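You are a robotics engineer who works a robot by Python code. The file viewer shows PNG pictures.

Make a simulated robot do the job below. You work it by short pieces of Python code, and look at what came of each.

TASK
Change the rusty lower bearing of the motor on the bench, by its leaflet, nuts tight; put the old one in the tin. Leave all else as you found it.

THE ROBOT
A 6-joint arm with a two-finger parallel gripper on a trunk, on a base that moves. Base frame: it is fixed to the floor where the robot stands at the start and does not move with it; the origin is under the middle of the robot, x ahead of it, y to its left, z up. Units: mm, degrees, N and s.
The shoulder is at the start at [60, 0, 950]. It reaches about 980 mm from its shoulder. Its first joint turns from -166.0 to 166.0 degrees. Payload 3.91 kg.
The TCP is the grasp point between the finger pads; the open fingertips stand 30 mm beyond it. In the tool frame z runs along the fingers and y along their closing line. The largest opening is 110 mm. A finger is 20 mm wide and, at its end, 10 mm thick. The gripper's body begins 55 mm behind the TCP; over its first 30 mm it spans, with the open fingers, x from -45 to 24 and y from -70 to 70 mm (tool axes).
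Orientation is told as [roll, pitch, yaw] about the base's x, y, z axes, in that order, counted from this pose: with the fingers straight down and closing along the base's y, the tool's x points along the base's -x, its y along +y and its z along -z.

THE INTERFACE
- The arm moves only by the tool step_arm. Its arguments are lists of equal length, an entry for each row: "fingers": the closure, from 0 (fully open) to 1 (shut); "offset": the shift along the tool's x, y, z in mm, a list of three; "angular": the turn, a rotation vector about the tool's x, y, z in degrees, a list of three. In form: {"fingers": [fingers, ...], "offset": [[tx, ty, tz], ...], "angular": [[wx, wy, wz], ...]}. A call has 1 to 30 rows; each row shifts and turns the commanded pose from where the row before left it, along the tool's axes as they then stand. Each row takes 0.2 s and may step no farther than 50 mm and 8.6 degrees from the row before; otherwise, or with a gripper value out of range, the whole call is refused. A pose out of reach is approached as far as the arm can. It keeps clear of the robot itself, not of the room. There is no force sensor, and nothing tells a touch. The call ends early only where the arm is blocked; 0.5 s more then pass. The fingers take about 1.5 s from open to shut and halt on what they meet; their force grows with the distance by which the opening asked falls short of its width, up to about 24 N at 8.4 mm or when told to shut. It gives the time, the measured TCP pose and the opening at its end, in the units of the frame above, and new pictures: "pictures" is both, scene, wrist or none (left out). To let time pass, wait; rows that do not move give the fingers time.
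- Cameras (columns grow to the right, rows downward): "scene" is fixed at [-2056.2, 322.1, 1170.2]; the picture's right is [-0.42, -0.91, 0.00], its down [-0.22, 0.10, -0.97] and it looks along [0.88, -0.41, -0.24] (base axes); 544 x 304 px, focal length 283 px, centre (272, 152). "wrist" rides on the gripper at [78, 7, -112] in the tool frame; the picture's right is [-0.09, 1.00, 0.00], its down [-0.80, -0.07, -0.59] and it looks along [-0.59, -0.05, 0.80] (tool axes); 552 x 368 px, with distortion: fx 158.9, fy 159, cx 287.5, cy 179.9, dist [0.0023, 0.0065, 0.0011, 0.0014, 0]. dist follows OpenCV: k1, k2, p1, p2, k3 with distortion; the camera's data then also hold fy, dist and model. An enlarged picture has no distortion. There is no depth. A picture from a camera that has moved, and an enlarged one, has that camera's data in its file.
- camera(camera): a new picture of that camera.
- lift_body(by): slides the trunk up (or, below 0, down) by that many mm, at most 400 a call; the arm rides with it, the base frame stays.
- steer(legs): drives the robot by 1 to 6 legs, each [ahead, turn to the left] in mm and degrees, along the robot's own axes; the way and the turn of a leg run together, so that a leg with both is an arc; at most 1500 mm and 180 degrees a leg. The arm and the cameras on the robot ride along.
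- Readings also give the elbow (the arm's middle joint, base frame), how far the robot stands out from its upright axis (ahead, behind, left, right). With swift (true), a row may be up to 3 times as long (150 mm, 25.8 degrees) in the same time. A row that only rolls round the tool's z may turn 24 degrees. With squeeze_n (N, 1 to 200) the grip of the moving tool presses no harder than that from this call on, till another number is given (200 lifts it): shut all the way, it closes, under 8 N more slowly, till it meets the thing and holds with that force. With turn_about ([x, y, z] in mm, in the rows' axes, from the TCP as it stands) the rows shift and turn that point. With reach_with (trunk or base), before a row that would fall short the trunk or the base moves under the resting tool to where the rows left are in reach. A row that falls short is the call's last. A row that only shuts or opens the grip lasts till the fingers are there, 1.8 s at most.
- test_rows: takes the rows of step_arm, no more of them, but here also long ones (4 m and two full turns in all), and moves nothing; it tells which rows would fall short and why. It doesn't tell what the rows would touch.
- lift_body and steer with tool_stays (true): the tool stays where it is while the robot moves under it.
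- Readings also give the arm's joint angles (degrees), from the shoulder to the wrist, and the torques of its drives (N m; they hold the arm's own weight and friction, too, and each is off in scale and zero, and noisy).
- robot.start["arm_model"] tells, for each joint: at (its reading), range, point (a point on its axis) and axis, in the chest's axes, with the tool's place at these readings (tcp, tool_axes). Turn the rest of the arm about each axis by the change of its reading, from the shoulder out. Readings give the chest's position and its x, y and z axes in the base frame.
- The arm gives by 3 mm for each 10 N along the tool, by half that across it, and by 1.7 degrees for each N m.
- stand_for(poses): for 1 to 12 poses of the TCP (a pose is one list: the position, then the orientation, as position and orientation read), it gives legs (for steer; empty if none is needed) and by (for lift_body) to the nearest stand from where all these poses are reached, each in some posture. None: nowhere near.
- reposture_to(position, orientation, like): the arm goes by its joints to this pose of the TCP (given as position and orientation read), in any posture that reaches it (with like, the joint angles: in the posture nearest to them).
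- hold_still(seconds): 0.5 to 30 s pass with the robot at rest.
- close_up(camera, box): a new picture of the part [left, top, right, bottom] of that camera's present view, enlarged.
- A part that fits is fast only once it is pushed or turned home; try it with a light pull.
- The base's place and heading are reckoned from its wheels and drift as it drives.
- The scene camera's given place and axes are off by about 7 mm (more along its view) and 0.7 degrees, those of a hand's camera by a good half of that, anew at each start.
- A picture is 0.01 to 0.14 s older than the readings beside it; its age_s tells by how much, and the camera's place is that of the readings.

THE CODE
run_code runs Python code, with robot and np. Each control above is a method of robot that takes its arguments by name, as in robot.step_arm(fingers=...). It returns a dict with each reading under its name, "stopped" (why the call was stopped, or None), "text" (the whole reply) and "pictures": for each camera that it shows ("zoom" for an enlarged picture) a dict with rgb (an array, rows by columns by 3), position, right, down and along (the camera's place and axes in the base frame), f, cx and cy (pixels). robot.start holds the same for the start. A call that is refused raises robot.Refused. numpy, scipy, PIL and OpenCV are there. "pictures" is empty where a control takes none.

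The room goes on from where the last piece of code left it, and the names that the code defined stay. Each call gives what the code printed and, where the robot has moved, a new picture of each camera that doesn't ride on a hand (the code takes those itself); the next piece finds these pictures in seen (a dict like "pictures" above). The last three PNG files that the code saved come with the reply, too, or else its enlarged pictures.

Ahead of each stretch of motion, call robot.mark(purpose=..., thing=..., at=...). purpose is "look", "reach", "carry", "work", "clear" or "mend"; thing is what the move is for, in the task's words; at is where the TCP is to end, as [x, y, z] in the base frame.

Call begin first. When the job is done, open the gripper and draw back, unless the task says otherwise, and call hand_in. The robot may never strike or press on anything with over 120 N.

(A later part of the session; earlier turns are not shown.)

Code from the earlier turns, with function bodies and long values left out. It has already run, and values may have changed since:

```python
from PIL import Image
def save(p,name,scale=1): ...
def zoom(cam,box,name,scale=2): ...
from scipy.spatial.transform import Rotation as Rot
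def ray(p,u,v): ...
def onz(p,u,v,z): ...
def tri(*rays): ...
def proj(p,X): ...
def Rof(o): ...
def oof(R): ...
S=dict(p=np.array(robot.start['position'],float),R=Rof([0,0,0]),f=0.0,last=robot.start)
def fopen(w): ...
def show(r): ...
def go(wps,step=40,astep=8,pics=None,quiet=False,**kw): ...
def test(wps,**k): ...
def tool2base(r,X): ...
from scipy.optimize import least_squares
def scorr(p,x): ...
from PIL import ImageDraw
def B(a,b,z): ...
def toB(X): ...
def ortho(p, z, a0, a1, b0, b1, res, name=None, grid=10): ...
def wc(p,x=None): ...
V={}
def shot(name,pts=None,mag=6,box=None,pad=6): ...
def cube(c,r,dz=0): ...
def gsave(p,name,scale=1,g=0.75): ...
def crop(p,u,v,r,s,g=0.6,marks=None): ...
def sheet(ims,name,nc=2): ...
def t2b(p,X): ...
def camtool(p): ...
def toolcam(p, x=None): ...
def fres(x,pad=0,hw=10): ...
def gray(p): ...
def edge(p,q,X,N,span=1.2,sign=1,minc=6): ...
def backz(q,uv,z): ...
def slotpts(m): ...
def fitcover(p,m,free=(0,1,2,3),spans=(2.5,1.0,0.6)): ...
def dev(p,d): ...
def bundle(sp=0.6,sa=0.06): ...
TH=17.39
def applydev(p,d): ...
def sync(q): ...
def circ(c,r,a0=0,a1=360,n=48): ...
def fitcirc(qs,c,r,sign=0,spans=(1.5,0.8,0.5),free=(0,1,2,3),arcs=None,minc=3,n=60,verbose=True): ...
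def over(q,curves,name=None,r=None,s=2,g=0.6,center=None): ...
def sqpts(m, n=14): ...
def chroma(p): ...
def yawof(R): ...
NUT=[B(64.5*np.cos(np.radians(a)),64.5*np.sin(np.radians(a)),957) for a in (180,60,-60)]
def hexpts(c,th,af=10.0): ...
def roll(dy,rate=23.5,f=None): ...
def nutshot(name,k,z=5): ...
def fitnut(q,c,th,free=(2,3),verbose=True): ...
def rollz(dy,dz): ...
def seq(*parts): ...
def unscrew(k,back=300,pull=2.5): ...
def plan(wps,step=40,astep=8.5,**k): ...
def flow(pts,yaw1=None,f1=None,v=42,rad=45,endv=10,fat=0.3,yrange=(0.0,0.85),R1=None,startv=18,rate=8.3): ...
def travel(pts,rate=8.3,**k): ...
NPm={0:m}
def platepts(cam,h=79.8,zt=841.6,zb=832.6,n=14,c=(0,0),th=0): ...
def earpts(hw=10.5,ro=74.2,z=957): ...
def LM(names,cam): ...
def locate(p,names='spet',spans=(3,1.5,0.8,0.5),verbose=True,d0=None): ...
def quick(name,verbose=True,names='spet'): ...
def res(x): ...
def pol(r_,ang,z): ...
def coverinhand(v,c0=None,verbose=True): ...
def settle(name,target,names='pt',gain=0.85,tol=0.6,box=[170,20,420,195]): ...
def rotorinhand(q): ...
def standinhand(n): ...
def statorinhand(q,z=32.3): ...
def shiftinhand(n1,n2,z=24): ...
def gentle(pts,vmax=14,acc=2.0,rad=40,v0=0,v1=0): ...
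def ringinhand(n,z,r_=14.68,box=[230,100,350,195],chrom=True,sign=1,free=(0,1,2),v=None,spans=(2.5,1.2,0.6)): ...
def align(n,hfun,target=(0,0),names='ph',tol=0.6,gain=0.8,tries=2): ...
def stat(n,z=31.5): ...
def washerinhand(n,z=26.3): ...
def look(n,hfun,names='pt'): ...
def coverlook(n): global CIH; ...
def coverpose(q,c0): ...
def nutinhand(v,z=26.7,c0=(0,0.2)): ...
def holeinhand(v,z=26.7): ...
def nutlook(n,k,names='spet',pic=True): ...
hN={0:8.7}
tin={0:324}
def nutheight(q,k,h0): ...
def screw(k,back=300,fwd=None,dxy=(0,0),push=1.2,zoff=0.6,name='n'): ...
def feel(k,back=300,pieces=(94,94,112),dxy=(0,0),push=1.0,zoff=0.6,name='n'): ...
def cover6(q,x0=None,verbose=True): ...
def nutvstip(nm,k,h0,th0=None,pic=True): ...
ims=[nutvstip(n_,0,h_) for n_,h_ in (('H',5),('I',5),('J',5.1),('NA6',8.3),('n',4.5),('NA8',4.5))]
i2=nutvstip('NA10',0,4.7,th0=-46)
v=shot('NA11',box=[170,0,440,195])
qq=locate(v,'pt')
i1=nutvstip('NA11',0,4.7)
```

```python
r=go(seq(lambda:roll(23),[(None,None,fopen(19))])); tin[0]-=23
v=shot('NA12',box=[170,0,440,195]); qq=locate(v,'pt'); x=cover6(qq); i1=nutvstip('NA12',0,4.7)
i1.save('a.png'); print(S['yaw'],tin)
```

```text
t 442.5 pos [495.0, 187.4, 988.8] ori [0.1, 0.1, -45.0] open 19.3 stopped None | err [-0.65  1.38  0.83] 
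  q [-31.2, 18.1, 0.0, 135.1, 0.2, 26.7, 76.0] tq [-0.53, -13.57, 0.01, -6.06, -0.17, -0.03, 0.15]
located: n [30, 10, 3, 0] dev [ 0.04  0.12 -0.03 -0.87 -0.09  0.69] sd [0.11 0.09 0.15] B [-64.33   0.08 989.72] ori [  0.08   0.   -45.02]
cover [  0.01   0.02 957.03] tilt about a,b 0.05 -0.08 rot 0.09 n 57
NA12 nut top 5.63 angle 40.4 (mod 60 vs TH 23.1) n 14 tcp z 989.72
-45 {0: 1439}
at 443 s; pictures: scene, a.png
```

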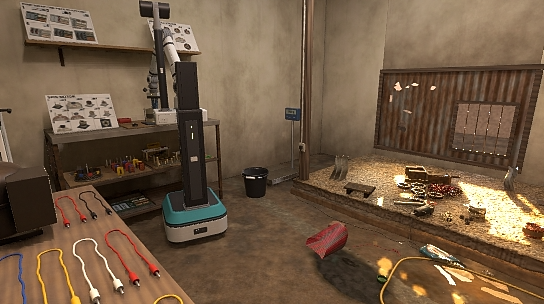

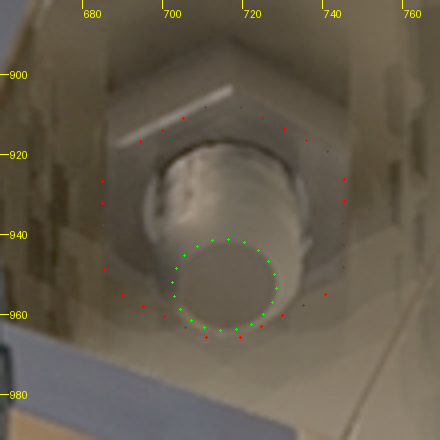

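```python
N0YAW=-44.0
def tonut(j,name):
    n0=NPm[j][:3].copy(); p=S['p'].copy()
    robot.mark(purpose='reach',thing='nut %d of 3'%(j+1),at=[float(n0[0]),float(n0[1]),863.0])
    big=abs(NPm[j][3]-90-S['yaw'])>70
    r=travel([[p[0],p[1],1030],[n0[0],n0[1],1030],[n0[0],n0[1],885]],yaw1=float(NPm[j][3]-90),yrange=(0.06,0.6),rad=50,startv=10,rate=18 if big else 8.3)
    v=shot(name,box=[230,90,350,195])
    m=fitnut(v,[n0[0],n0[1],836.5],NPm[j][3],free=(0,1,3))
    t,R=camtool(v); print('nut in tool',R.T@(m[:3]-t),'t-cmd',t-S['p'])
    over(v,[hexpts(m[:3],m[3],9.8)[0]],'a.png',r=110,s=4)
    return m
m=tonut(1,'NB0')
```

```text
t 445.4 pos [563.9, 358.8, 884.0] ori [-0.2, 0.2, -73.5] open 19.3 stopped None | err [-2.84  0.19 -1.  ] 
  q [-43.5, 45.1, 0.0, 106.0, 0.3, 29.1, 116.8] tq [-0.73, -23.28, -0.01, -6.18, -0.18, -0.17, 0.08]
nut [567.1  358.34 836.5   16.96] 15 29
nut in tool [-0.25  2.12 47.91] t-cmd [-1.59 -0.59 -0.58]
at 445 s; pictures: scene, a.png
```

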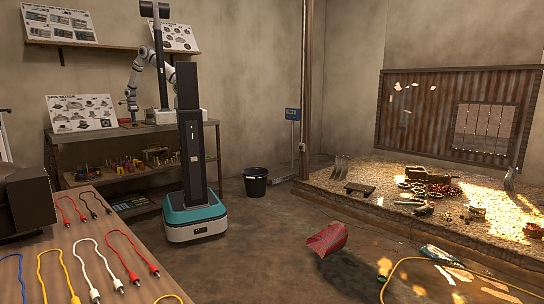

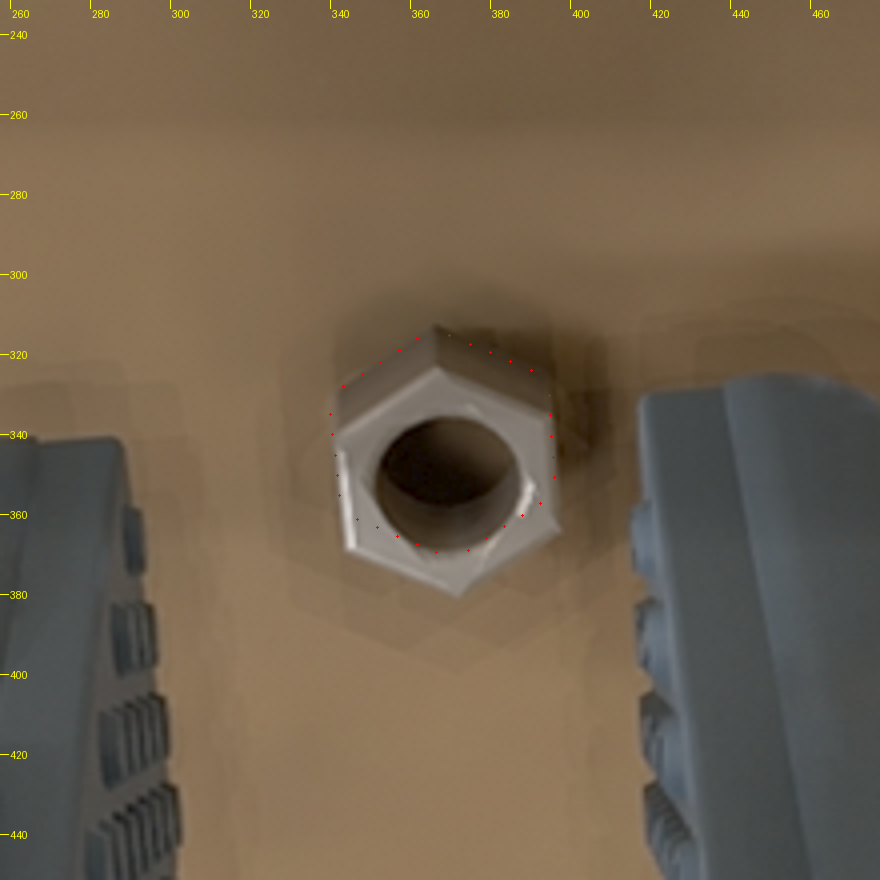

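```python
v=V['NB0']; t,R=camtool(v)
m=fitnut(v,m[:3]-2.0*R[:,0],m[3],free=(0,1,3)); print('nut in tool',R.T@(m[:3]-t))
i1=over(v,[hexpts(m[:3],m[3],9.8)[0]],r=70,s=4)
e=(t-S['p'])
def gripnut(m,e,name):
    tg=np.array([m[0]-0.6*e[0],m[1]-0.6*e[1],862.9])
    r=go(seq(lambda:gentle([tg],vmax=10,acc=3.0),[(None,None,None)],[(None,None,1.0)]))
    v=shot(name,box=[230,100,350,195]); t,R=camtool(v)
    best=None
    for x0 in np.arange(-2,2.1,0.5):
        c=t+R@np.array([x0,0.2,26.7])
        X,N=circ(c,3.45,n=40); uv,ok=edge(v,wc(v),X,N,0.5,0,2)
        try: mm=fitcirc([v],c,3.45,0,spans=(0.5,0.35),free=(0,1),n=40,minc=2,verbose=False)
        except Exception: continue
        X,N=circ(mm[:3],3.45,n=40); uv,ok=edge(v,wc(v),X,N,0.3,0,2); sc=(ok&(abs(np.linalg.norm((backz(wc(v),uv,mm[2])-mm[:3])[:,:2],axis=1)-3.45)<0.12)).sum()
        if best is None or sc>best[0]: best=(sc,mm)
    h=R.T@(best[1][:3]-t); print('in hand',h,best[0],'t-cmd',t-S['p'])
    return h,over(v,[circ(best[1][:3],3.45,n=24)[0],hexpts(best[1][:3],S['yaw']+90,9.8)[0]],r=70,s=4)
assert abs((R.T@(m[:3]-t))[0]+2.2)<0.7
NH,i2=gripnut(m,e,'NB1'); sheet([i1,i2],'a.png',2)
```

```text
nut [567.59 356.56 836.5   16.74] 27 30
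nut in tool [-2.1   2.08 47.91]
t 447.4 pos [568.3, 357.8, 863.2] ori [-0.2, 0.2, -73.5] open 9.3 stopped None | err [-0.24  0.89  0.3 ] 
  q [-43.2, 47.6, 0.0, 105.3, 0.3, 27.1, 116.4] tq [-0.71, -23.27, -0.04, -5.91, -0.19, -0.06, 0.12]
in hand [ 0.28  0.08 26.7 ] 28 t-cmd [ 0.13 -1.03 -0.05]
at 447 s; pictures: scene, a.png
```

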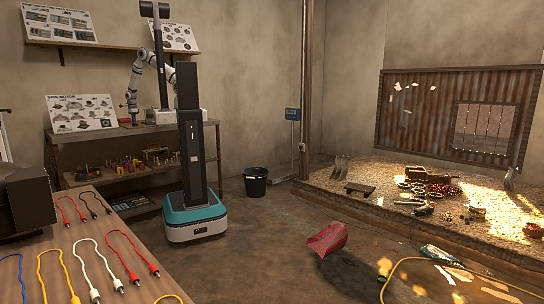

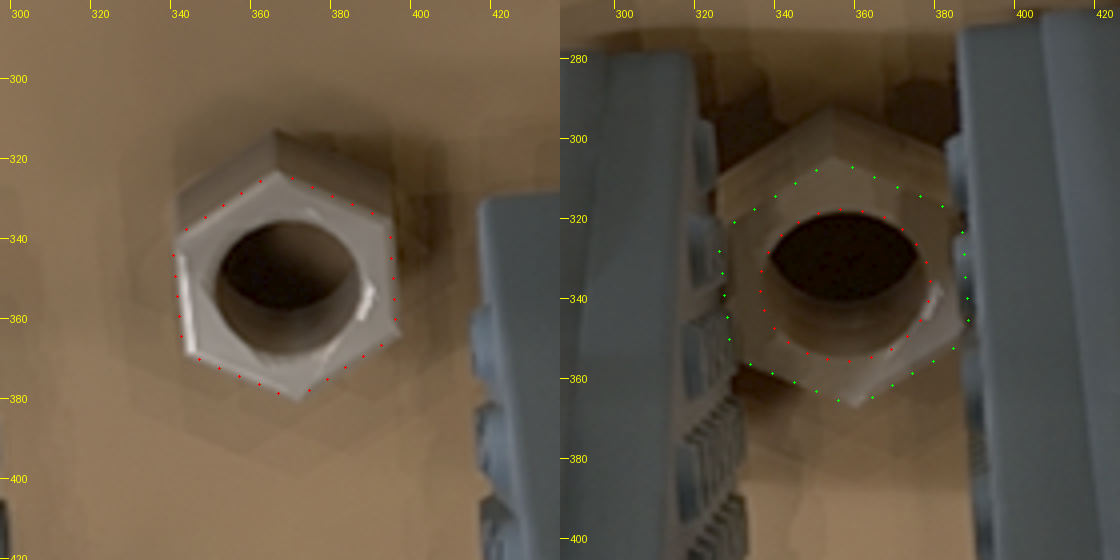

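```python
k=1
robot.mark(purpose='carry',thing='nut 2 of 3',at=[float(NUT[k][0]),float(NUT[k][1]),993.0])
p=S['p'].copy(); off=np.array([0.3,-1.0,0])
r=travel([[p[0],p[1],1040],NUT[k]+off+[0,0,83],NUT[k]+off+[0,0,49]],yaw1=198,yrange=(0.22,0.92),rate=20,v=36,rad=50,endv=5,startv=10)
q,t,R=nutlook('NB2',k); print(holeinhand(q))
```

```text
t 451.7 pos [570.9, 270.2, 1004.7] ori [-0.2, -0.1, -162.3] open 9.3 stopped None | err [-0.48  1.46 -1.3 ] 
  q [-35.1, 26.8, 0.0, 115.4, 0.2, 37.7, -163.0] tq [-0.68, -18.52, -0.02, -7.07, -0.17, -0.11, 0.12]
nut - stud [ 0.22  0.64 21.14] tcp - stud [-0.03  0.58 47.84] true-cmd [-0.33  1.58 -1.16] yaw -162.33743637366405 sd [0.06 0.05 0.12]
(array([ 0.09,  0.13, 26.7 ]), np.float64(3.478496603705575))
at 452 s; pictures: scene, a.png
```

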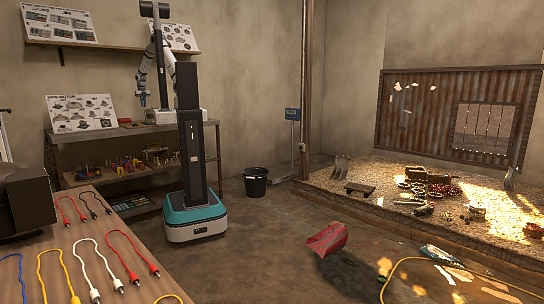

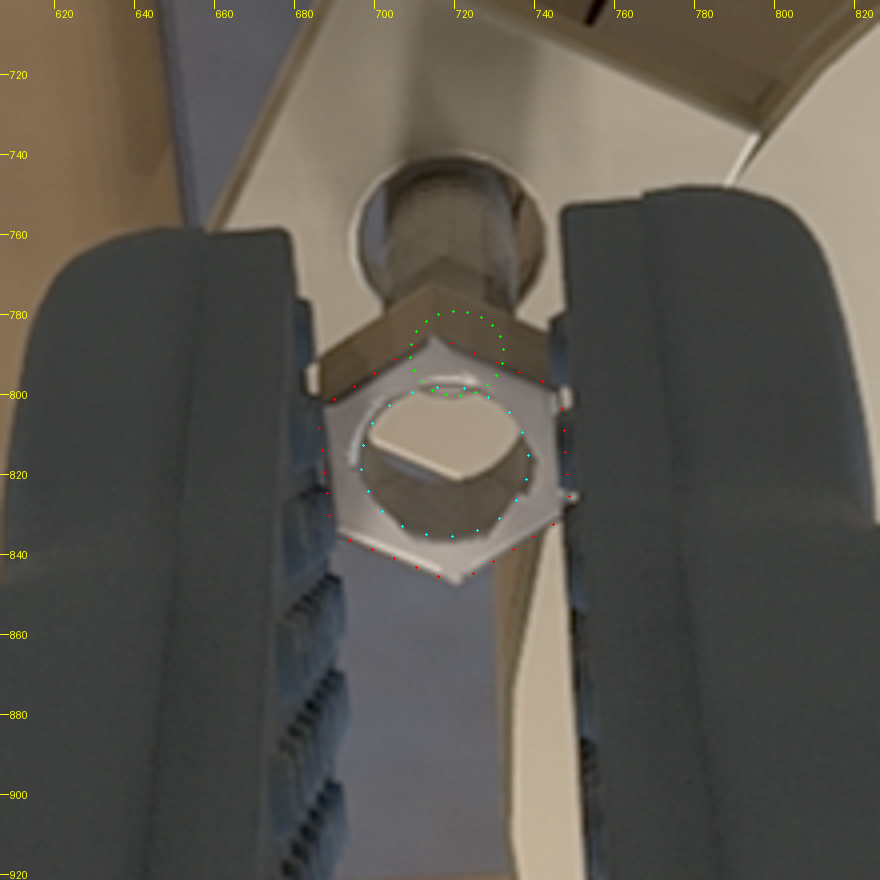

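```python
NH=np.array([0.15,0.1,26.7])
p2=S['p']+[0,-0.3,0]; p2[2]=995.5
r=go(gentle([p2],vmax=3,acc=1.5))
q,t,R=nutlook('NB3',k)
print(holeinhand(q))
```

```text
t 453.0 pos [570.8, 269.5, 996.3] ori [-0.2, 0.2, -162.3] open 9.3 stopped None | err [-0.58  1.06  0.8 ] 
  q [-35.0, 27.5, 0.0, 116.0, 0.3, 36.3, -163.0] tq [-0.24, -17.22, -0.06, -5.58, -0.17, 0.38, 0.07]
nut - stud [-0.65 -0.22 12.63] tcp - stud [-0.81 -0.27 39.33] true-cmd [-1.11  1.03  0.83] yaw -162.38123705865405 sd [0.05 0.05 0.11]
(array([ 0.15,  0.11, 26.7 ]), np.float64(3.493826496542978))
at 453 s; pictures: scene, a.png
```

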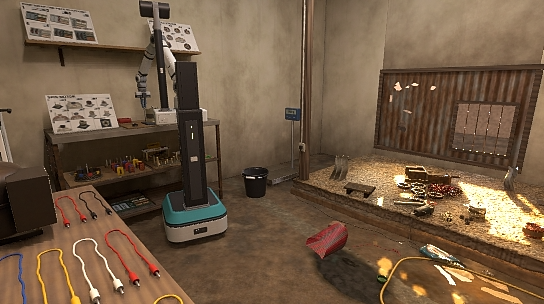

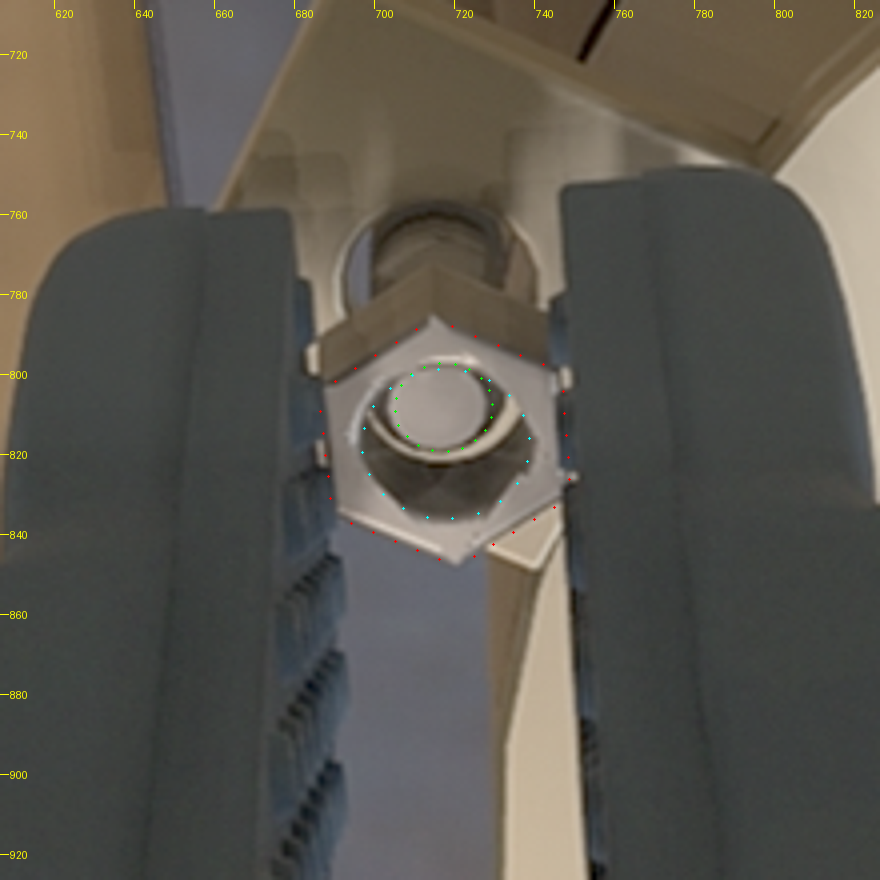

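```python
robot.mark(purpose='work',thing='nut 2 of 3',at=[float(NUT[k][0]),float(NUT[k][1]),988.5])
p2=S['p']+[0.45,0.1,0]; p2[2]=990.9
r=go(seq(lambda:gentle([p2],vmax=2,acc=1.0),[(None,None,None)],lambda:rollz(-326,-0.7)))
q,t,R=nutlook('NB4',k,pic=False); tin[k]=326; hN[k]=8.5
ims=[nutvstip('NB4',k,8.5)]
sheet(ims,'a.png',1)
```

```text
t 457.7 pos [571.0, 269.7, 990.3] ori [0.2, 0.0, -128.2] open 9.3 stopped None | err [-0.83  1.16  0.1 ] 
  q [-35.1, 28.1, 0.0, 115.9, -0.1, 35.9, 163.4] tq [-0.15, -17.28, 0.1, -6.27, -0.44, 0.47, 0.12]
nut - stud [-0.13 -0.08  7.79] tcp - stud [-0.35 -0.11 34.49] true-cmd [-1.1   1.09  1.29] yaw -128.26425200452695 sd [0.06 0.08 0.1 ]
NB4 nut top 7.95 angle -37.5 (mod 60 vs TH 5.2) n 12 tcp z 991.4
at 458 s; pictures: scene, a.png
```

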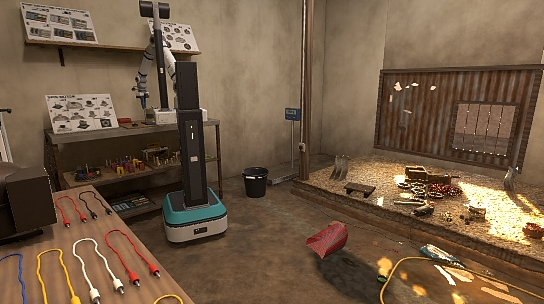

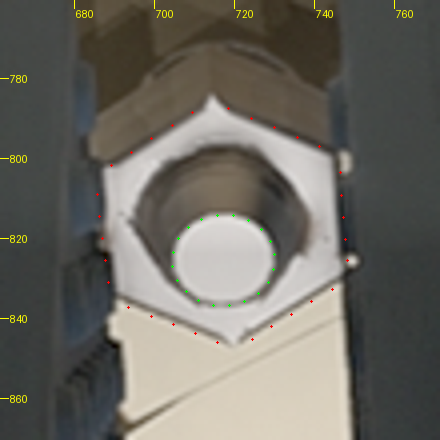

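```python
hN[k]=8.0
for i in range(3):
    q=screw(k,push=1.0,name='NB5')
    qq=locate(V['NB5'],'pt',verbose=False); cover6(qq)
nutvstip('NB5',k,5.5).save('a.png')
```

```text
in 626 open 9.3 tcp-stud [-0.31 -0.04 33.18] true-cmd [-1.06  1.16  0.38] h pred 7.17 meas 7.22 yaw -128.1/-128.0 tq [0.03, -17.73, 0.16, -5.7, -0.35, 0.46, 0.11]
cover [ -0.07  -0.24 956.44] tilt about a,b -0.06 0.02 rot 0.17 n 40
in 926 open 9.3 tcp-stud [ 0.44  0.57 33.37] true-cmd [-0.31  1.77  1.4 ] h pred 6.33 meas 6.24 yaw -128.2/-128.0 tq [-0.37, -16.83, -0.09, -5.07, -0.48, 0.37, 0.05]
cover [ -0.32  -0.12 956.44] tilt about a,b -0.02 -0.02 rot -0.10 n 40
in 1226 open 9.4 tcp-stud [-0.1  -0.02 31.03] true-cmd [-0.85  1.18 -0.1 ] h pred 5.50 meas 5.16 yaw -128.0/-128.0 tq [-0.41, -19.82, -0.01, -7.93, -0.26, -0.19, 0.05]
cover [ -1.71  -3.38 954.43] tilt about a,b -2.46 2.75 rot 1.11 n 29
NB5 nut top 5.01 angle -30.2 (mod 60 vs TH 12.4) n 12 tcp z 987.88
at 480 s; pictures: scene, a.png
```

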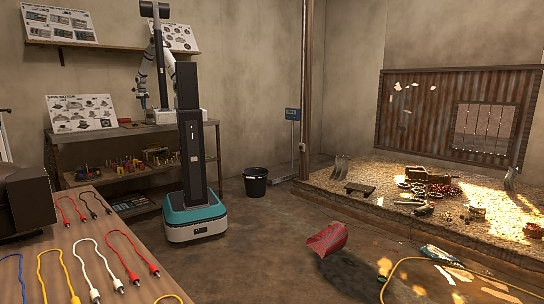

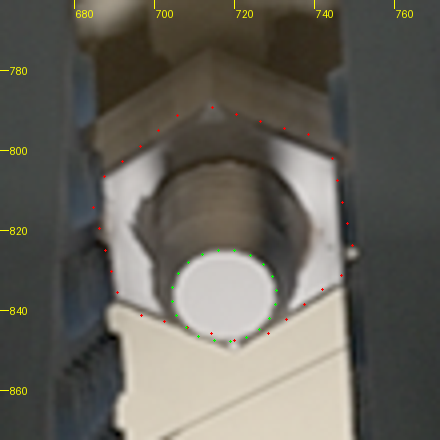

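```python
v=shot('NB6',box=[170,0,552,330],mag=4); qq=locate(v,'spet'); cover6(qq)
im=Image.fromarray(np.clip(255*(qq['rgb']/255.)**0.7,0,255).astype(np.uint8)); d=ImageDraw.Draw(im)
for L in LM('set',qq['position']):
    for x,y in proj(wc(qq),L[0]): d.ellipse([x-1.5,y-1.5,x+1.5,y+1.5],fill='red')
im.crop((0,0,im.width,800)).save('a.png')
```

```text
located: n [39, 7, 8, 3, 10, 0] dev [ 0.06  0.01  0.1  -0.79 -0.1   0.75] sd [0.06 0.09 0.13] B [ 32.16  55.87 988.18] ori [  -0.18   -0.27 -128.1 ]
cover [ -0.07   0.05 956.73] tilt about a,b -0.02 0.08 rot -0.03 n 39
at 480 s; pictures: a.png
```

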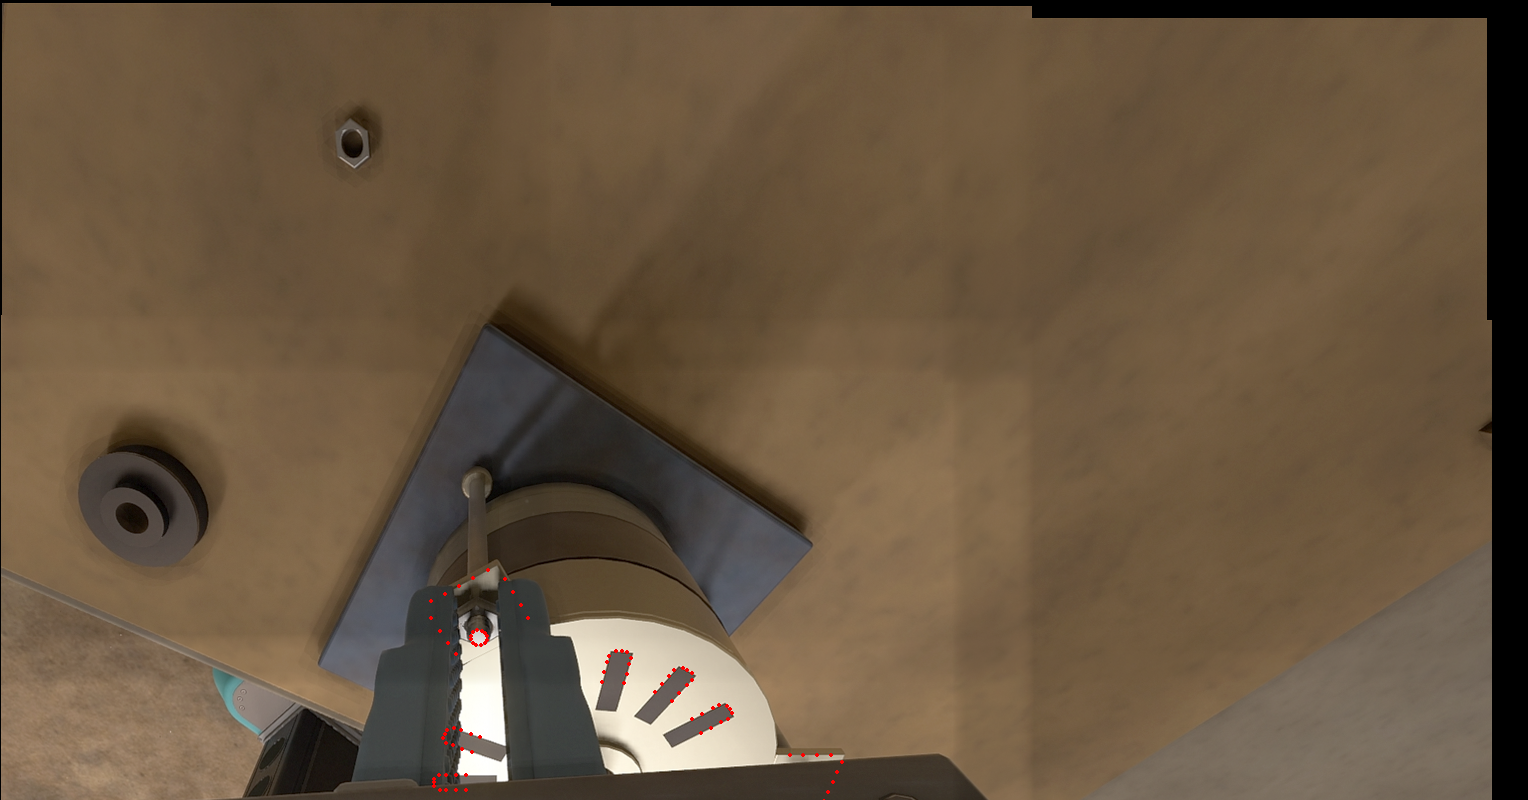

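```python
def snug(k,back,first,step=17,ymin=-130,dxy=(0,0),zt=987.9,name='n',thr=9.95):
    W=seq([(None,None,fopen(17))],lambda:rollz(back,np.array([dxy[0],dxy[1],zt-S['p'][2]])),[(None,None,1.0)],lambda:roll(-first)) if back else roll(-first)
    a=first
    while True:
        r=go(W,quiet=True); tin[k]+=a
        print('  in %.0f'%tin[k],'open',r['opening'],'yaw %.1f/%.1f'%(r['orientation'][2],S['yaw']),'tq',r['joint torques'])
        if r['opening']>thr or S['yaw']-step<ymin: break
        a=step; W=roll(-a)
    v=shot(name,box=[130,0,500,200],mag=5); qq=locate(v,'spet'); cover6(qq)
    return qq
qq=snug(1,300,205,step=19,zt=987.9,name='NB7')
t,R=camtool(qq); over(qq,[hexpts(NUT[k]+[0,0,4.7],S['yaw']+90,9.8)[0],circ(NUT[k]+[0,0,10.7],2.0,n=20)[0]],'a.png',r=70,s=6)
```

```text
in 1431 open 9.4 yaw -33.1/-33.0 tq [0.3, -19.37, 0.08, -6.16, -0.49, 0.51, 0.12]
  in 1450 open 9.4 yaw -52.1/-52.0 tq [0.3, -19.17, -0.01, -6.9, -0.25, 0.45, 0.18]
  in 1469 open 9.7 yaw -70.8/-71.0 tq [-0.44, -19.58, 0.33, -6.54, -0.07, 0.33, 0.23]
  in 1488 open 10.2 yaw -89.9/-90.0 tq [0.45, -19.73, 0.01, -6.63, -0.27, 0.23, 0.17]
located: n [29, 16, 4, 0, 11, 0] dev [ 0.02  0.1   0.05 -1.16  0.53  0.38] sd [0.06 0.09 0.13] B [ 31.87  55.   987.81] ori [ -0.15  -0.14 -89.93]
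cover [  1.18   1.34 958.89] tilt about a,b 0.26 -1.08 rot 0.24 n 28
at 489 s; pictures: scene, a.png
```

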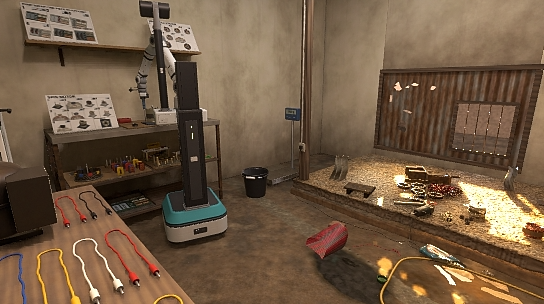

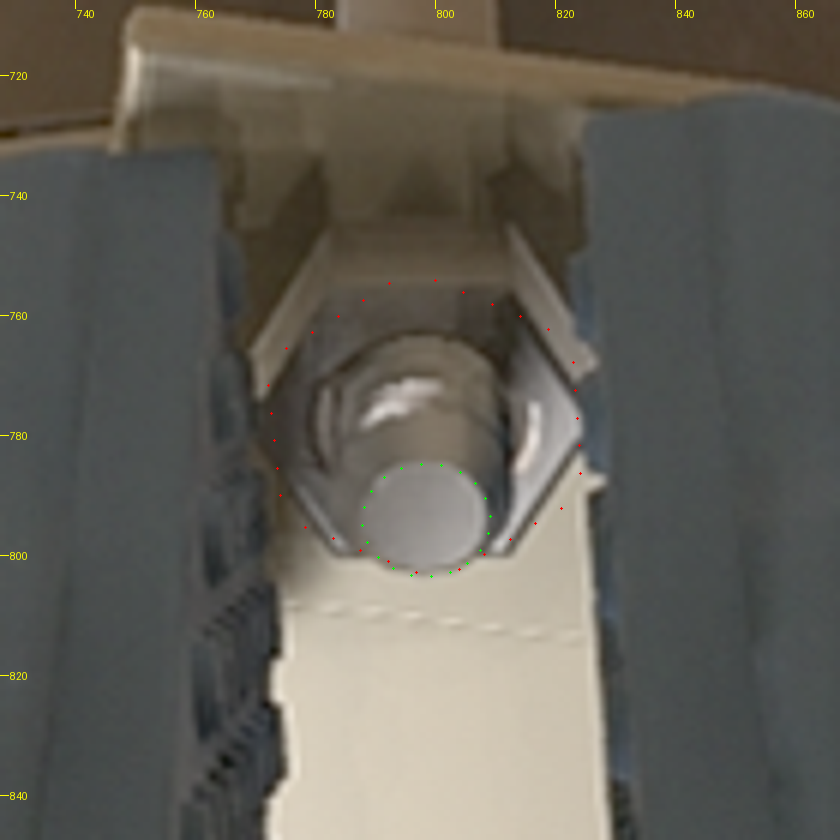

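```python
N1YAW=-65.0
p=S['p'].copy()
robot.mark(purpose='clear',thing='nut 2 of 3',at=[float(p[0]),float(p[1]),1030.0])
r=go(seq([(None,None,fopen(19.5))],lambda:gentle([[p[0],p[1],1030]],vmax=20,acc=5)))
v=shot('NB8',box=[130,0,500,200],mag=5); qq=locate(v,'pt'); cover6(qq)
gsave(qq,'a.png')
```

```text
t 490.5 pos [571.0, 268.1, 1031.5] ori [-0.1, 0.2, -90.2] open 19.5 stopped None | err [-0.83 -0.44  1.5 ] 
  q [-34.9, 23.9, 0.0, 114.8, 0.2, 41.3, 124.8] tq [-0.67, -16.96, -0.21, -7.72, -0.15, -0.15, 0.08]
located: n [7, 10, 12, 0] dev [-0.    0.05  0.02 -0.41  0.88  0.44] sd [0.1  0.13 0.22] B [  31.81   54.51 1031.35] ori [ -0.03   0.06 -90.16]
cover [  0.23  -0.   956.75] tilt about a,b 0.53 0.07 rot 0.12 n 21
at 490 s; pictures: scene, a.png
```

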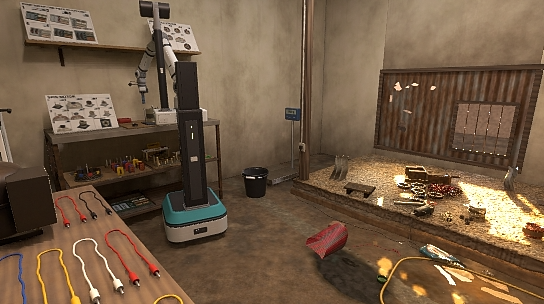

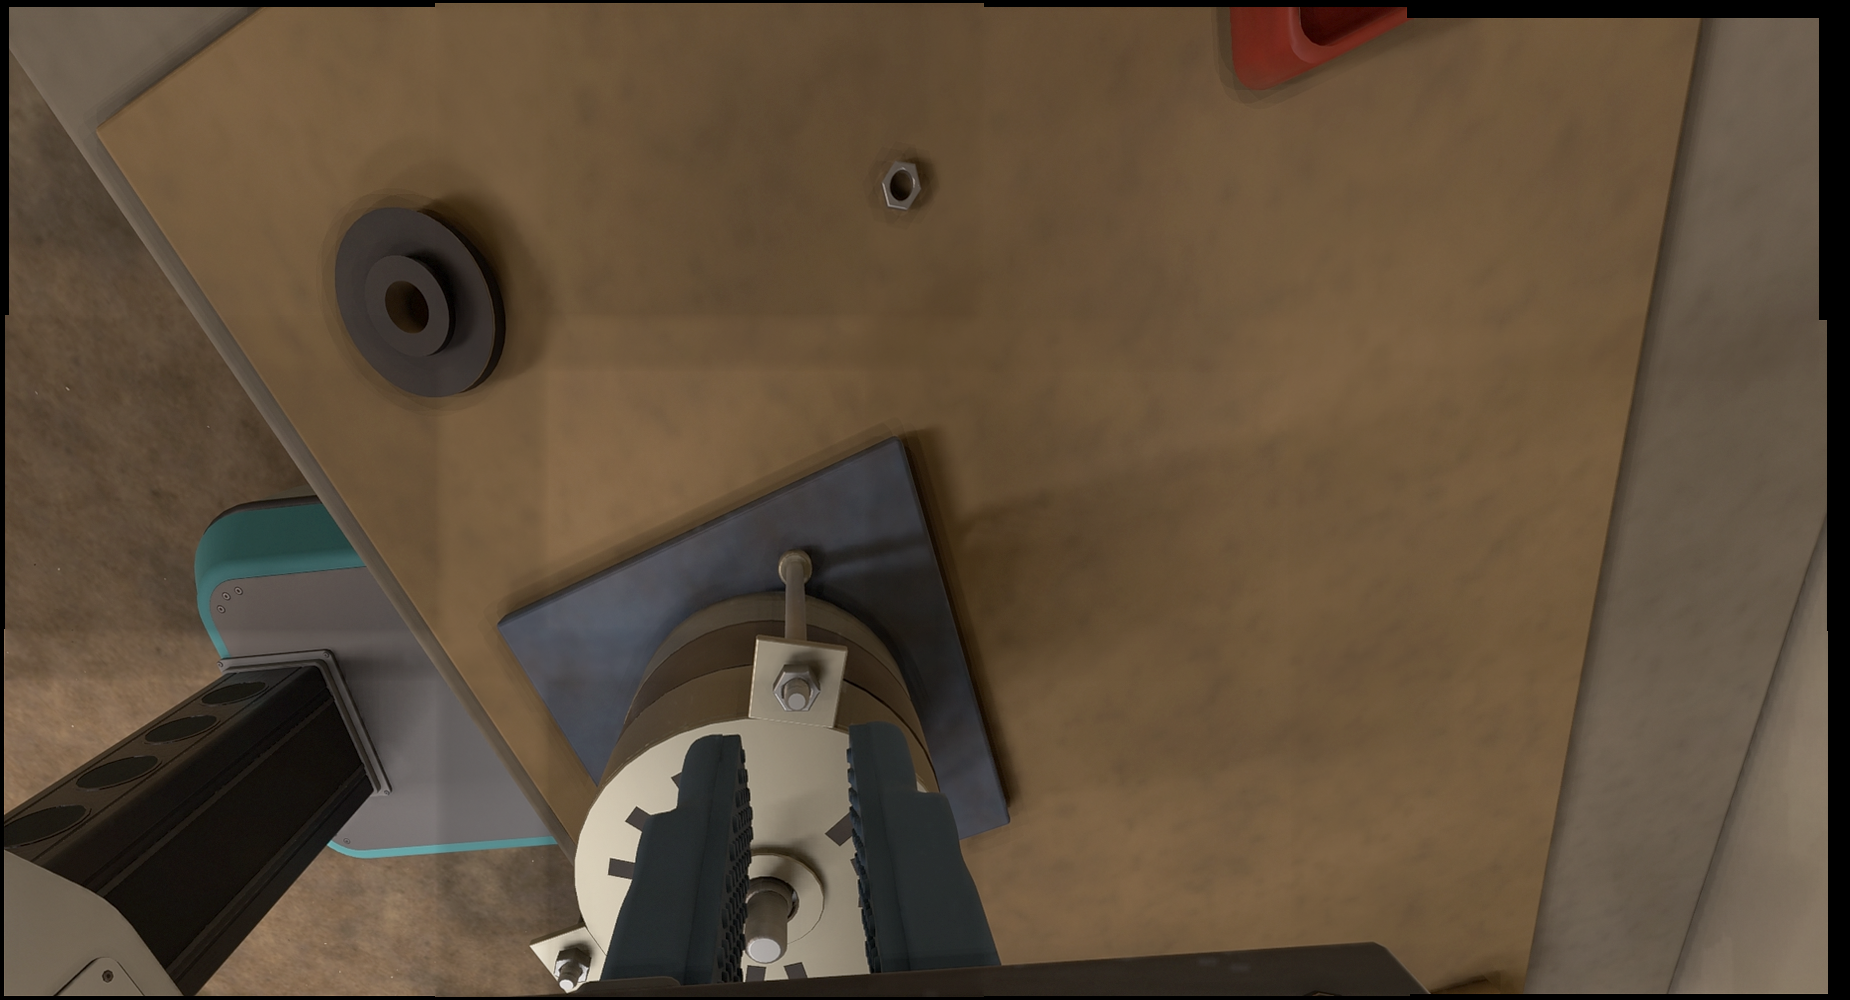

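```python
j=2; n0=NPm[j][:3].copy()
robot.mark(purpose='reach',thing='nut 3 of 3',at=[float(n0[0]),float(n0[1]),863.0])
r=travel([[n0[0],n0[1]-1,1030],[n0[0],n0[1]-1,885]],yaw1=float(NPm[j][3]-90),yrange=(0.0,0.5),rad=55,startv=12)
v=shot('NC0',box=[230,90,350,195]); t,R=camtool(v)
def bestnut(v,c,th):
    t,R=camtool(v); best=None
    for dx in np.arange(-3,3.1,1.0):
        for dy in (-1,0,1):
            try: m=fitnut(v,np.array(c)+R[:,0]*dx+R[:,1]*dy,th,free=(0,1,3),verbose=False)
            except Exception: continue
            X,N=hexpts(m[:3],m[3],9.8); uv,ok=edge(v,wc(v),X,N,0.4,0,3); sc=(ok&(abs(((backz(wc(v),uv,m[2])-X)*N).sum(1))<0.15)).sum()
            if best is None or sc>best[0]: best=(sc,m)
    print('nut',best[1],best[0]); return best[1]
m=bestnut(v,[n0[0],n0[1],836.5],NPm[j][3]); print('nut in tool',R.T@(m[:3]-t),'t-cmd',t-S['p'])
over(v,[hexpts(m[:3],m[3],9.8)[0]],'a.png',r=110,s=4)
```

```text
t 492.8 pos [609.5, 370.1, 885.9] ori [-0.1, 0.1, -73.6] open 19.5 stopped None | err [-0.44  1.5   0.9 ] 
  q [-41.2, 48.4, 0.0, 97.5, 0.2, 34.1, 114.6] tq [-1.22, -24.23, -0.16, -6.52, -0.08, -0.13, 0.14]
nut [610.83 369.77 836.5   16.56] 27
nut in tool [-1.06  0.23 48.83] t-cmd [0.38 2.08 0.33]
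at 493 s; pictures: scene, a.png
```

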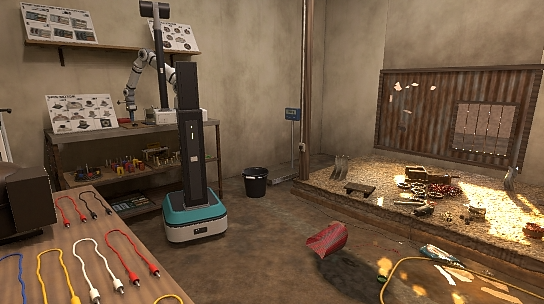

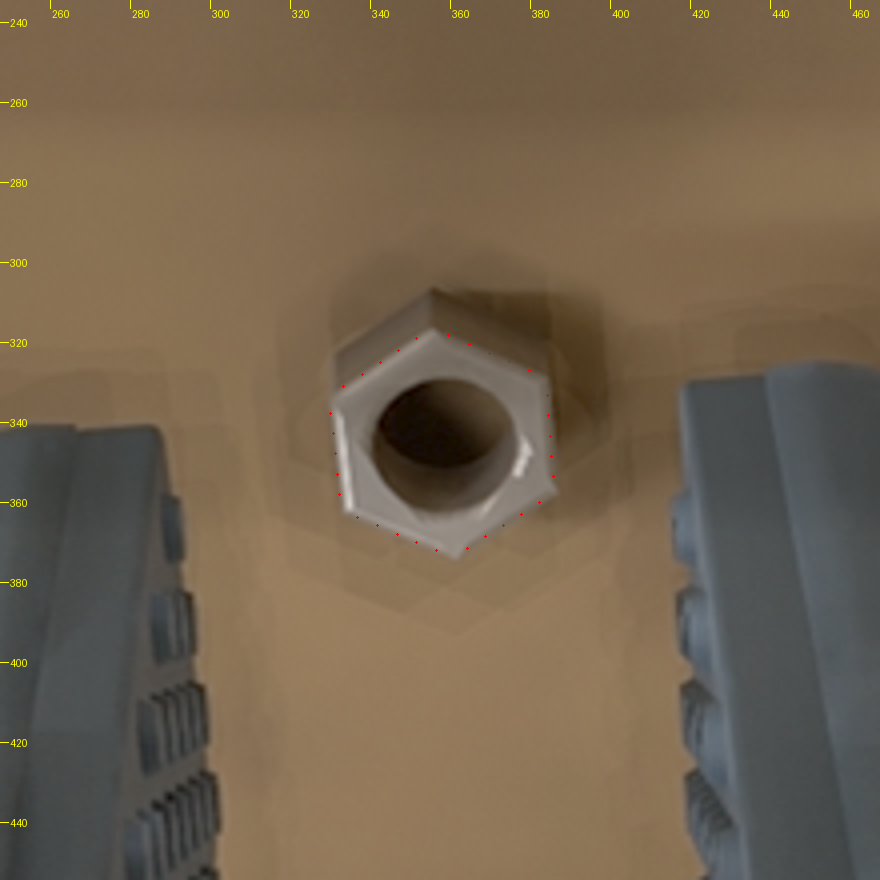

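```python
NH,i2=gripnut(m,t-S['p'],'NC1')
assert 8.7<S['last']['opening']<9.7 and abs(NH[0])<1.5
k=2
robot.mark(purpose='carry',thing='nut 3 of 3',at=[float(NUT[k][0]),float(NUT[k][1]),993.0])
p=S['p'].copy(); off=np.array([0.5,-1.0,0])
r=travel([[p[0],p[1],1038],NUT[k]+off+[0,0,81],NUT[k]+off+[0,0,49]],yaw1=186,yrange=(0.17,0.92),rate=20,v=36,rad=55,endv=5,startv=10)
q,t,R=nutlook('NC2',k); print(holeinhand(q)); cover6(q)
i1=Image.open('a.png').resize((560,560)); sheet([i2,i1],'a.png',2)
```

```text
t 494.7 pos [609.9, 369.4, 863.7] ori [-0.1, 0.1, -73.6] open 9.2 stopped None | err [-0.7   0.88  0.8 ] 
  q [-41.1, 50.9, 0.0, 97.2, 0.2, 31.9, 114.5] tq [-0.65, -24.36, 0.01, -6.57, -0.11, -0.08, 0.09]
in hand [-0.72  0.02 26.7 ] 36 t-cmd [-1.11  0.13 -0.13]
t 499.0 pos [604.9, 161.4, 1007.3] ori [-0.2, -0.1, -174.0] open 9.2 stopped None | err [-0.07 -0.73  1.3 ] 
  q [-21.2, 24.3, 0.0, 119.3, 0.4, 36.4, -165.2] tq [-0.95, -17.65, 0.04, -7.31, -0.19, -0.14, 0.04]
nut - stud [-1.04  0.29 23.74] tcp - stud [-0.24  0.3  50.44] true-cmd [-0.74  1.3   1.44] yaw -174.0420410833482 sd [0.06 0.05 0.08]
(array([-0.95,  0.08, 26.7 ]), np.float64(3.482398001271538))
cover [  0.06   0.28 956.94] tilt about a,b 0.03 0.07 rot -0.01 n 59
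at 499 s; pictures: scene, a.png
```

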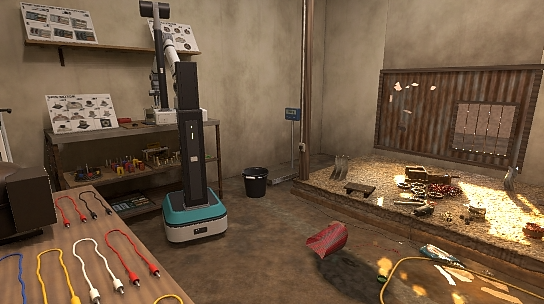

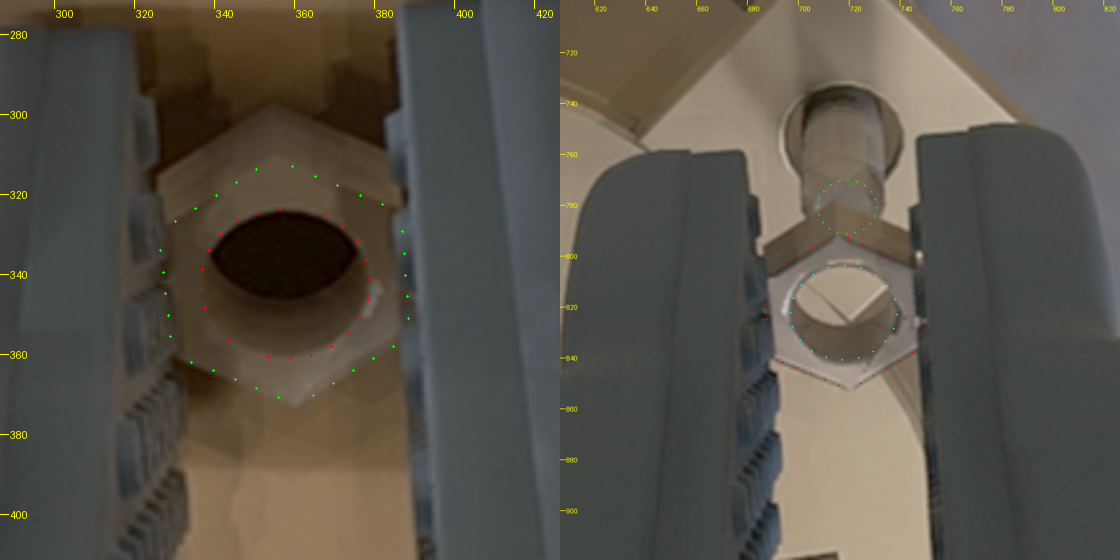

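```python
NH=np.array([-0.9,0.05,26.7])
p1=S['p']+[1.2,-0.1,-3.0]; p2=p1.copy(); p2[2]=995.5
r=go(gentle([p1,p2],vmax=3,acc=1.5,rad=1))
q,t,R=nutlook('NC3',k)
print(holeinhand(q))
```

```text
t 500.4 pos [606.4, 162.1, 996.0] ori [-0.2, -0.1, -173.9] open 9.2 stopped None | err [0.23 0.07 0.5 ] 
  q [-21.0, 25.8, 0.0, 119.4, 0.4, 34.9, -165.4] tq [-0.29, -17.48, 0.17, -7.5, -0.09, -0.14, 0.05]
nut - stud [-0.04 -0.26 12.12] tcp - stud [ 0.98 -0.17 38.82] true-cmd [-0.72  0.93  0.32] yaw -173.9551747785958 sd [0.06 0.05 0.08]
(array([-0.82,  0.04, 26.71]), np.float64(3.4667666758255185))
at 500 s; pictures: scene, a.png
```

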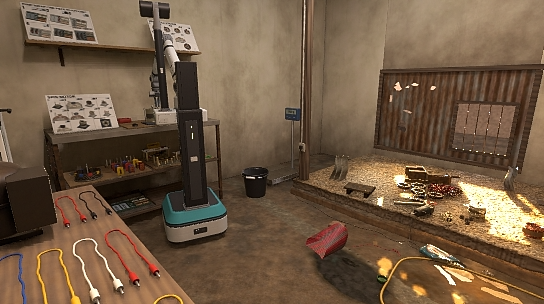

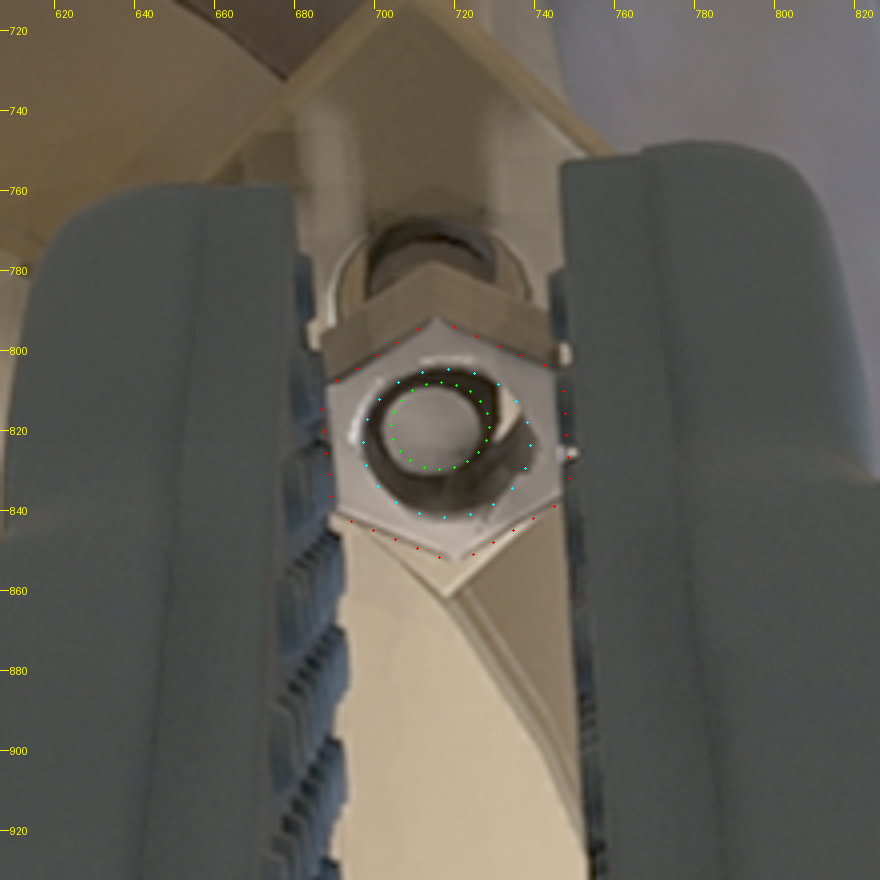

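```python
robot.mark(purpose='work',thing='nut 3 of 3',at=[float(NUT[k][0]),float(NUT[k][1]),988.5])
p2=S['p']+[-0.2,0.25,0]; p2[2]=990.9
r=go(seq(lambda:gentle([p2],vmax=2,acc=1.0),[(None,None,None)],lambda:rollz(-326,np.array([-0.7,0,-0.7]))))
q,t,R=nutlook('NC4',k,pic=False); tin[k]=326; hN[k]=8.0
ims=[nutvstip('NC4',k,8.0)]
h=(t+R@NH-NUT[k])[2]
assert 7.3<h<9.0
for i in range(3):
    q=screw(k,push=0.9,name='NC5'); cover6(q)
ims.append(nutvstip('NC5',k,5.5))
sheet(ims,'a.png',2)
```

```text
t 504.8 pos [605.3, 162.8, 990.7] ori [0.1, 0.0, -140.0] open 9.2 stopped None | err [0.03 0.52 0.5 ] 
  q [-21.4, 26.1, 0.0, 119.9, -0.2, 33.9, 161.5] tq [-1.05, -18.81, -0.03, -5.68, -0.14, 0.51, 0.12]
nut - stud [-0.53 -0.08  7.78] tcp - stud [ 0.02  0.58 34.48] true-cmd [-0.78  1.43  1.28] yaw -140.0032324381276 sd [0.05 0.03 0.1 ]
NC4 nut top 5.88 angle -50.0 (mod 60 vs TH 52.6) n 21 tcp z 990.72
in 626 open 9.2 tcp-stud [-0.99 -0.33 33.75] true-cmd [-1.79  0.52  0.85] h pred 7.17 meas 7.50 yaw -140.1/-140.0 tq [-2.08, -17.44, -0.13, -6.72, 0.29, -0.13, 0.11]
cover [  0.15   0.22 957.08] tilt about a,b -0.04 -0.01 rot 0.01 n 82
in 926 open 9.2 tcp-stud [-0.62 -0.1  32.95] true-cmd [-1.42  0.75  0.88] h pred 6.33 meas 6.71 yaw -140.2/-140.0 tq [-1.75, -17.55, -0.03, -8.03, 0.01, -0.57, 0.1]
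cover [  0.16   0.22 957.1 ] tilt about a,b -0.08 0.01 rot 0.02 n 81
in 1226 open 9.2 tcp-stud [-0.6   0.03 32.73] true-cmd [-1.4   0.88  1.5 ] h pred 5.50 meas 5.86 yaw -140.4/-140.0 tq [-2.04, -16.96, -0.04, -6.32, 0.2, 0.15, 0.03]
cover [  0.14   0.22 957.07] tilt about a,b -0.07 0.03 rot 0.02 n 80
NC5 nut top 5.13 angle -59.9 (mod 60 vs TH 42.7) n 13 tcp z 989.33
at 527 s; pictures: scene, a.png
```

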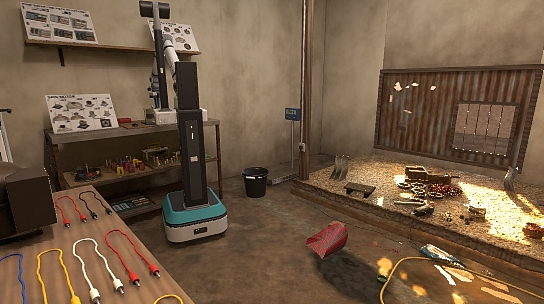

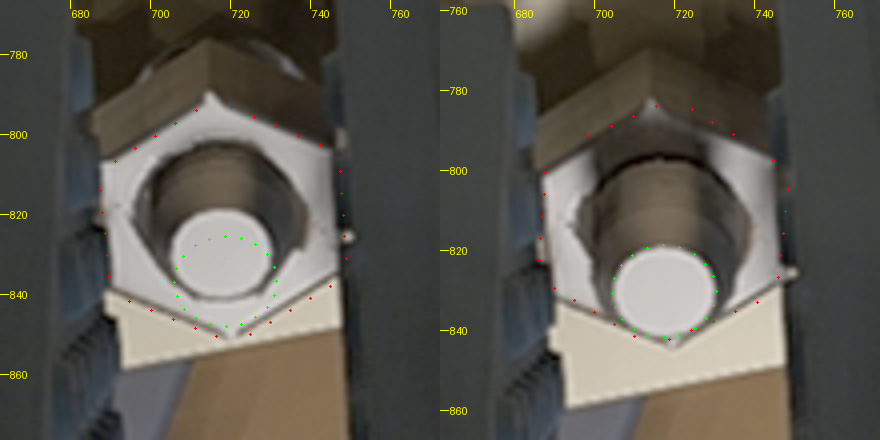

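```python
qq=snug(2,300,222,step=19,ymin=-143,dxy=(0.6,0.1),zt=987.6,name='NC6')
t,R=camtool(qq); over(qq,[circ(NUT[k]+[0,0,10.7],2.0,n=20)[0]],'a.png',r=70,s=6)
```

```text
in 1448 open 9.2 yaw -62.0/-62.0 tq [-0.49, -17.31, -0.15, -6.69, -0.24, -0.28, 0.21]
  in 1467 open 9.3 yaw -80.8/-81.0 tq [-0.51, -16.61, -0.16, -7.3, -0.25, -0.15, 0.26]
  in 1486 open 10.3 yaw -99.9/-100.0 tq [-0.63, -17.49, -0.21, -6.62, -0.09, -0.19, 0.19]
located: n [99, 8, 22, 6, 4, 8] dev [ 0.    0.01 -0.1  -1.24  2.45  1.18] sd [0.03 0.03 0.08] B [ 32.38 -55.03 989.  ] ori [ -0.    -0.01 -99.94]
cover [  0.07   0.23 956.93] tilt about a,b -0.04 0.09 rot 0.01 n 99
at 535 s; pictures: scene, a.png
```

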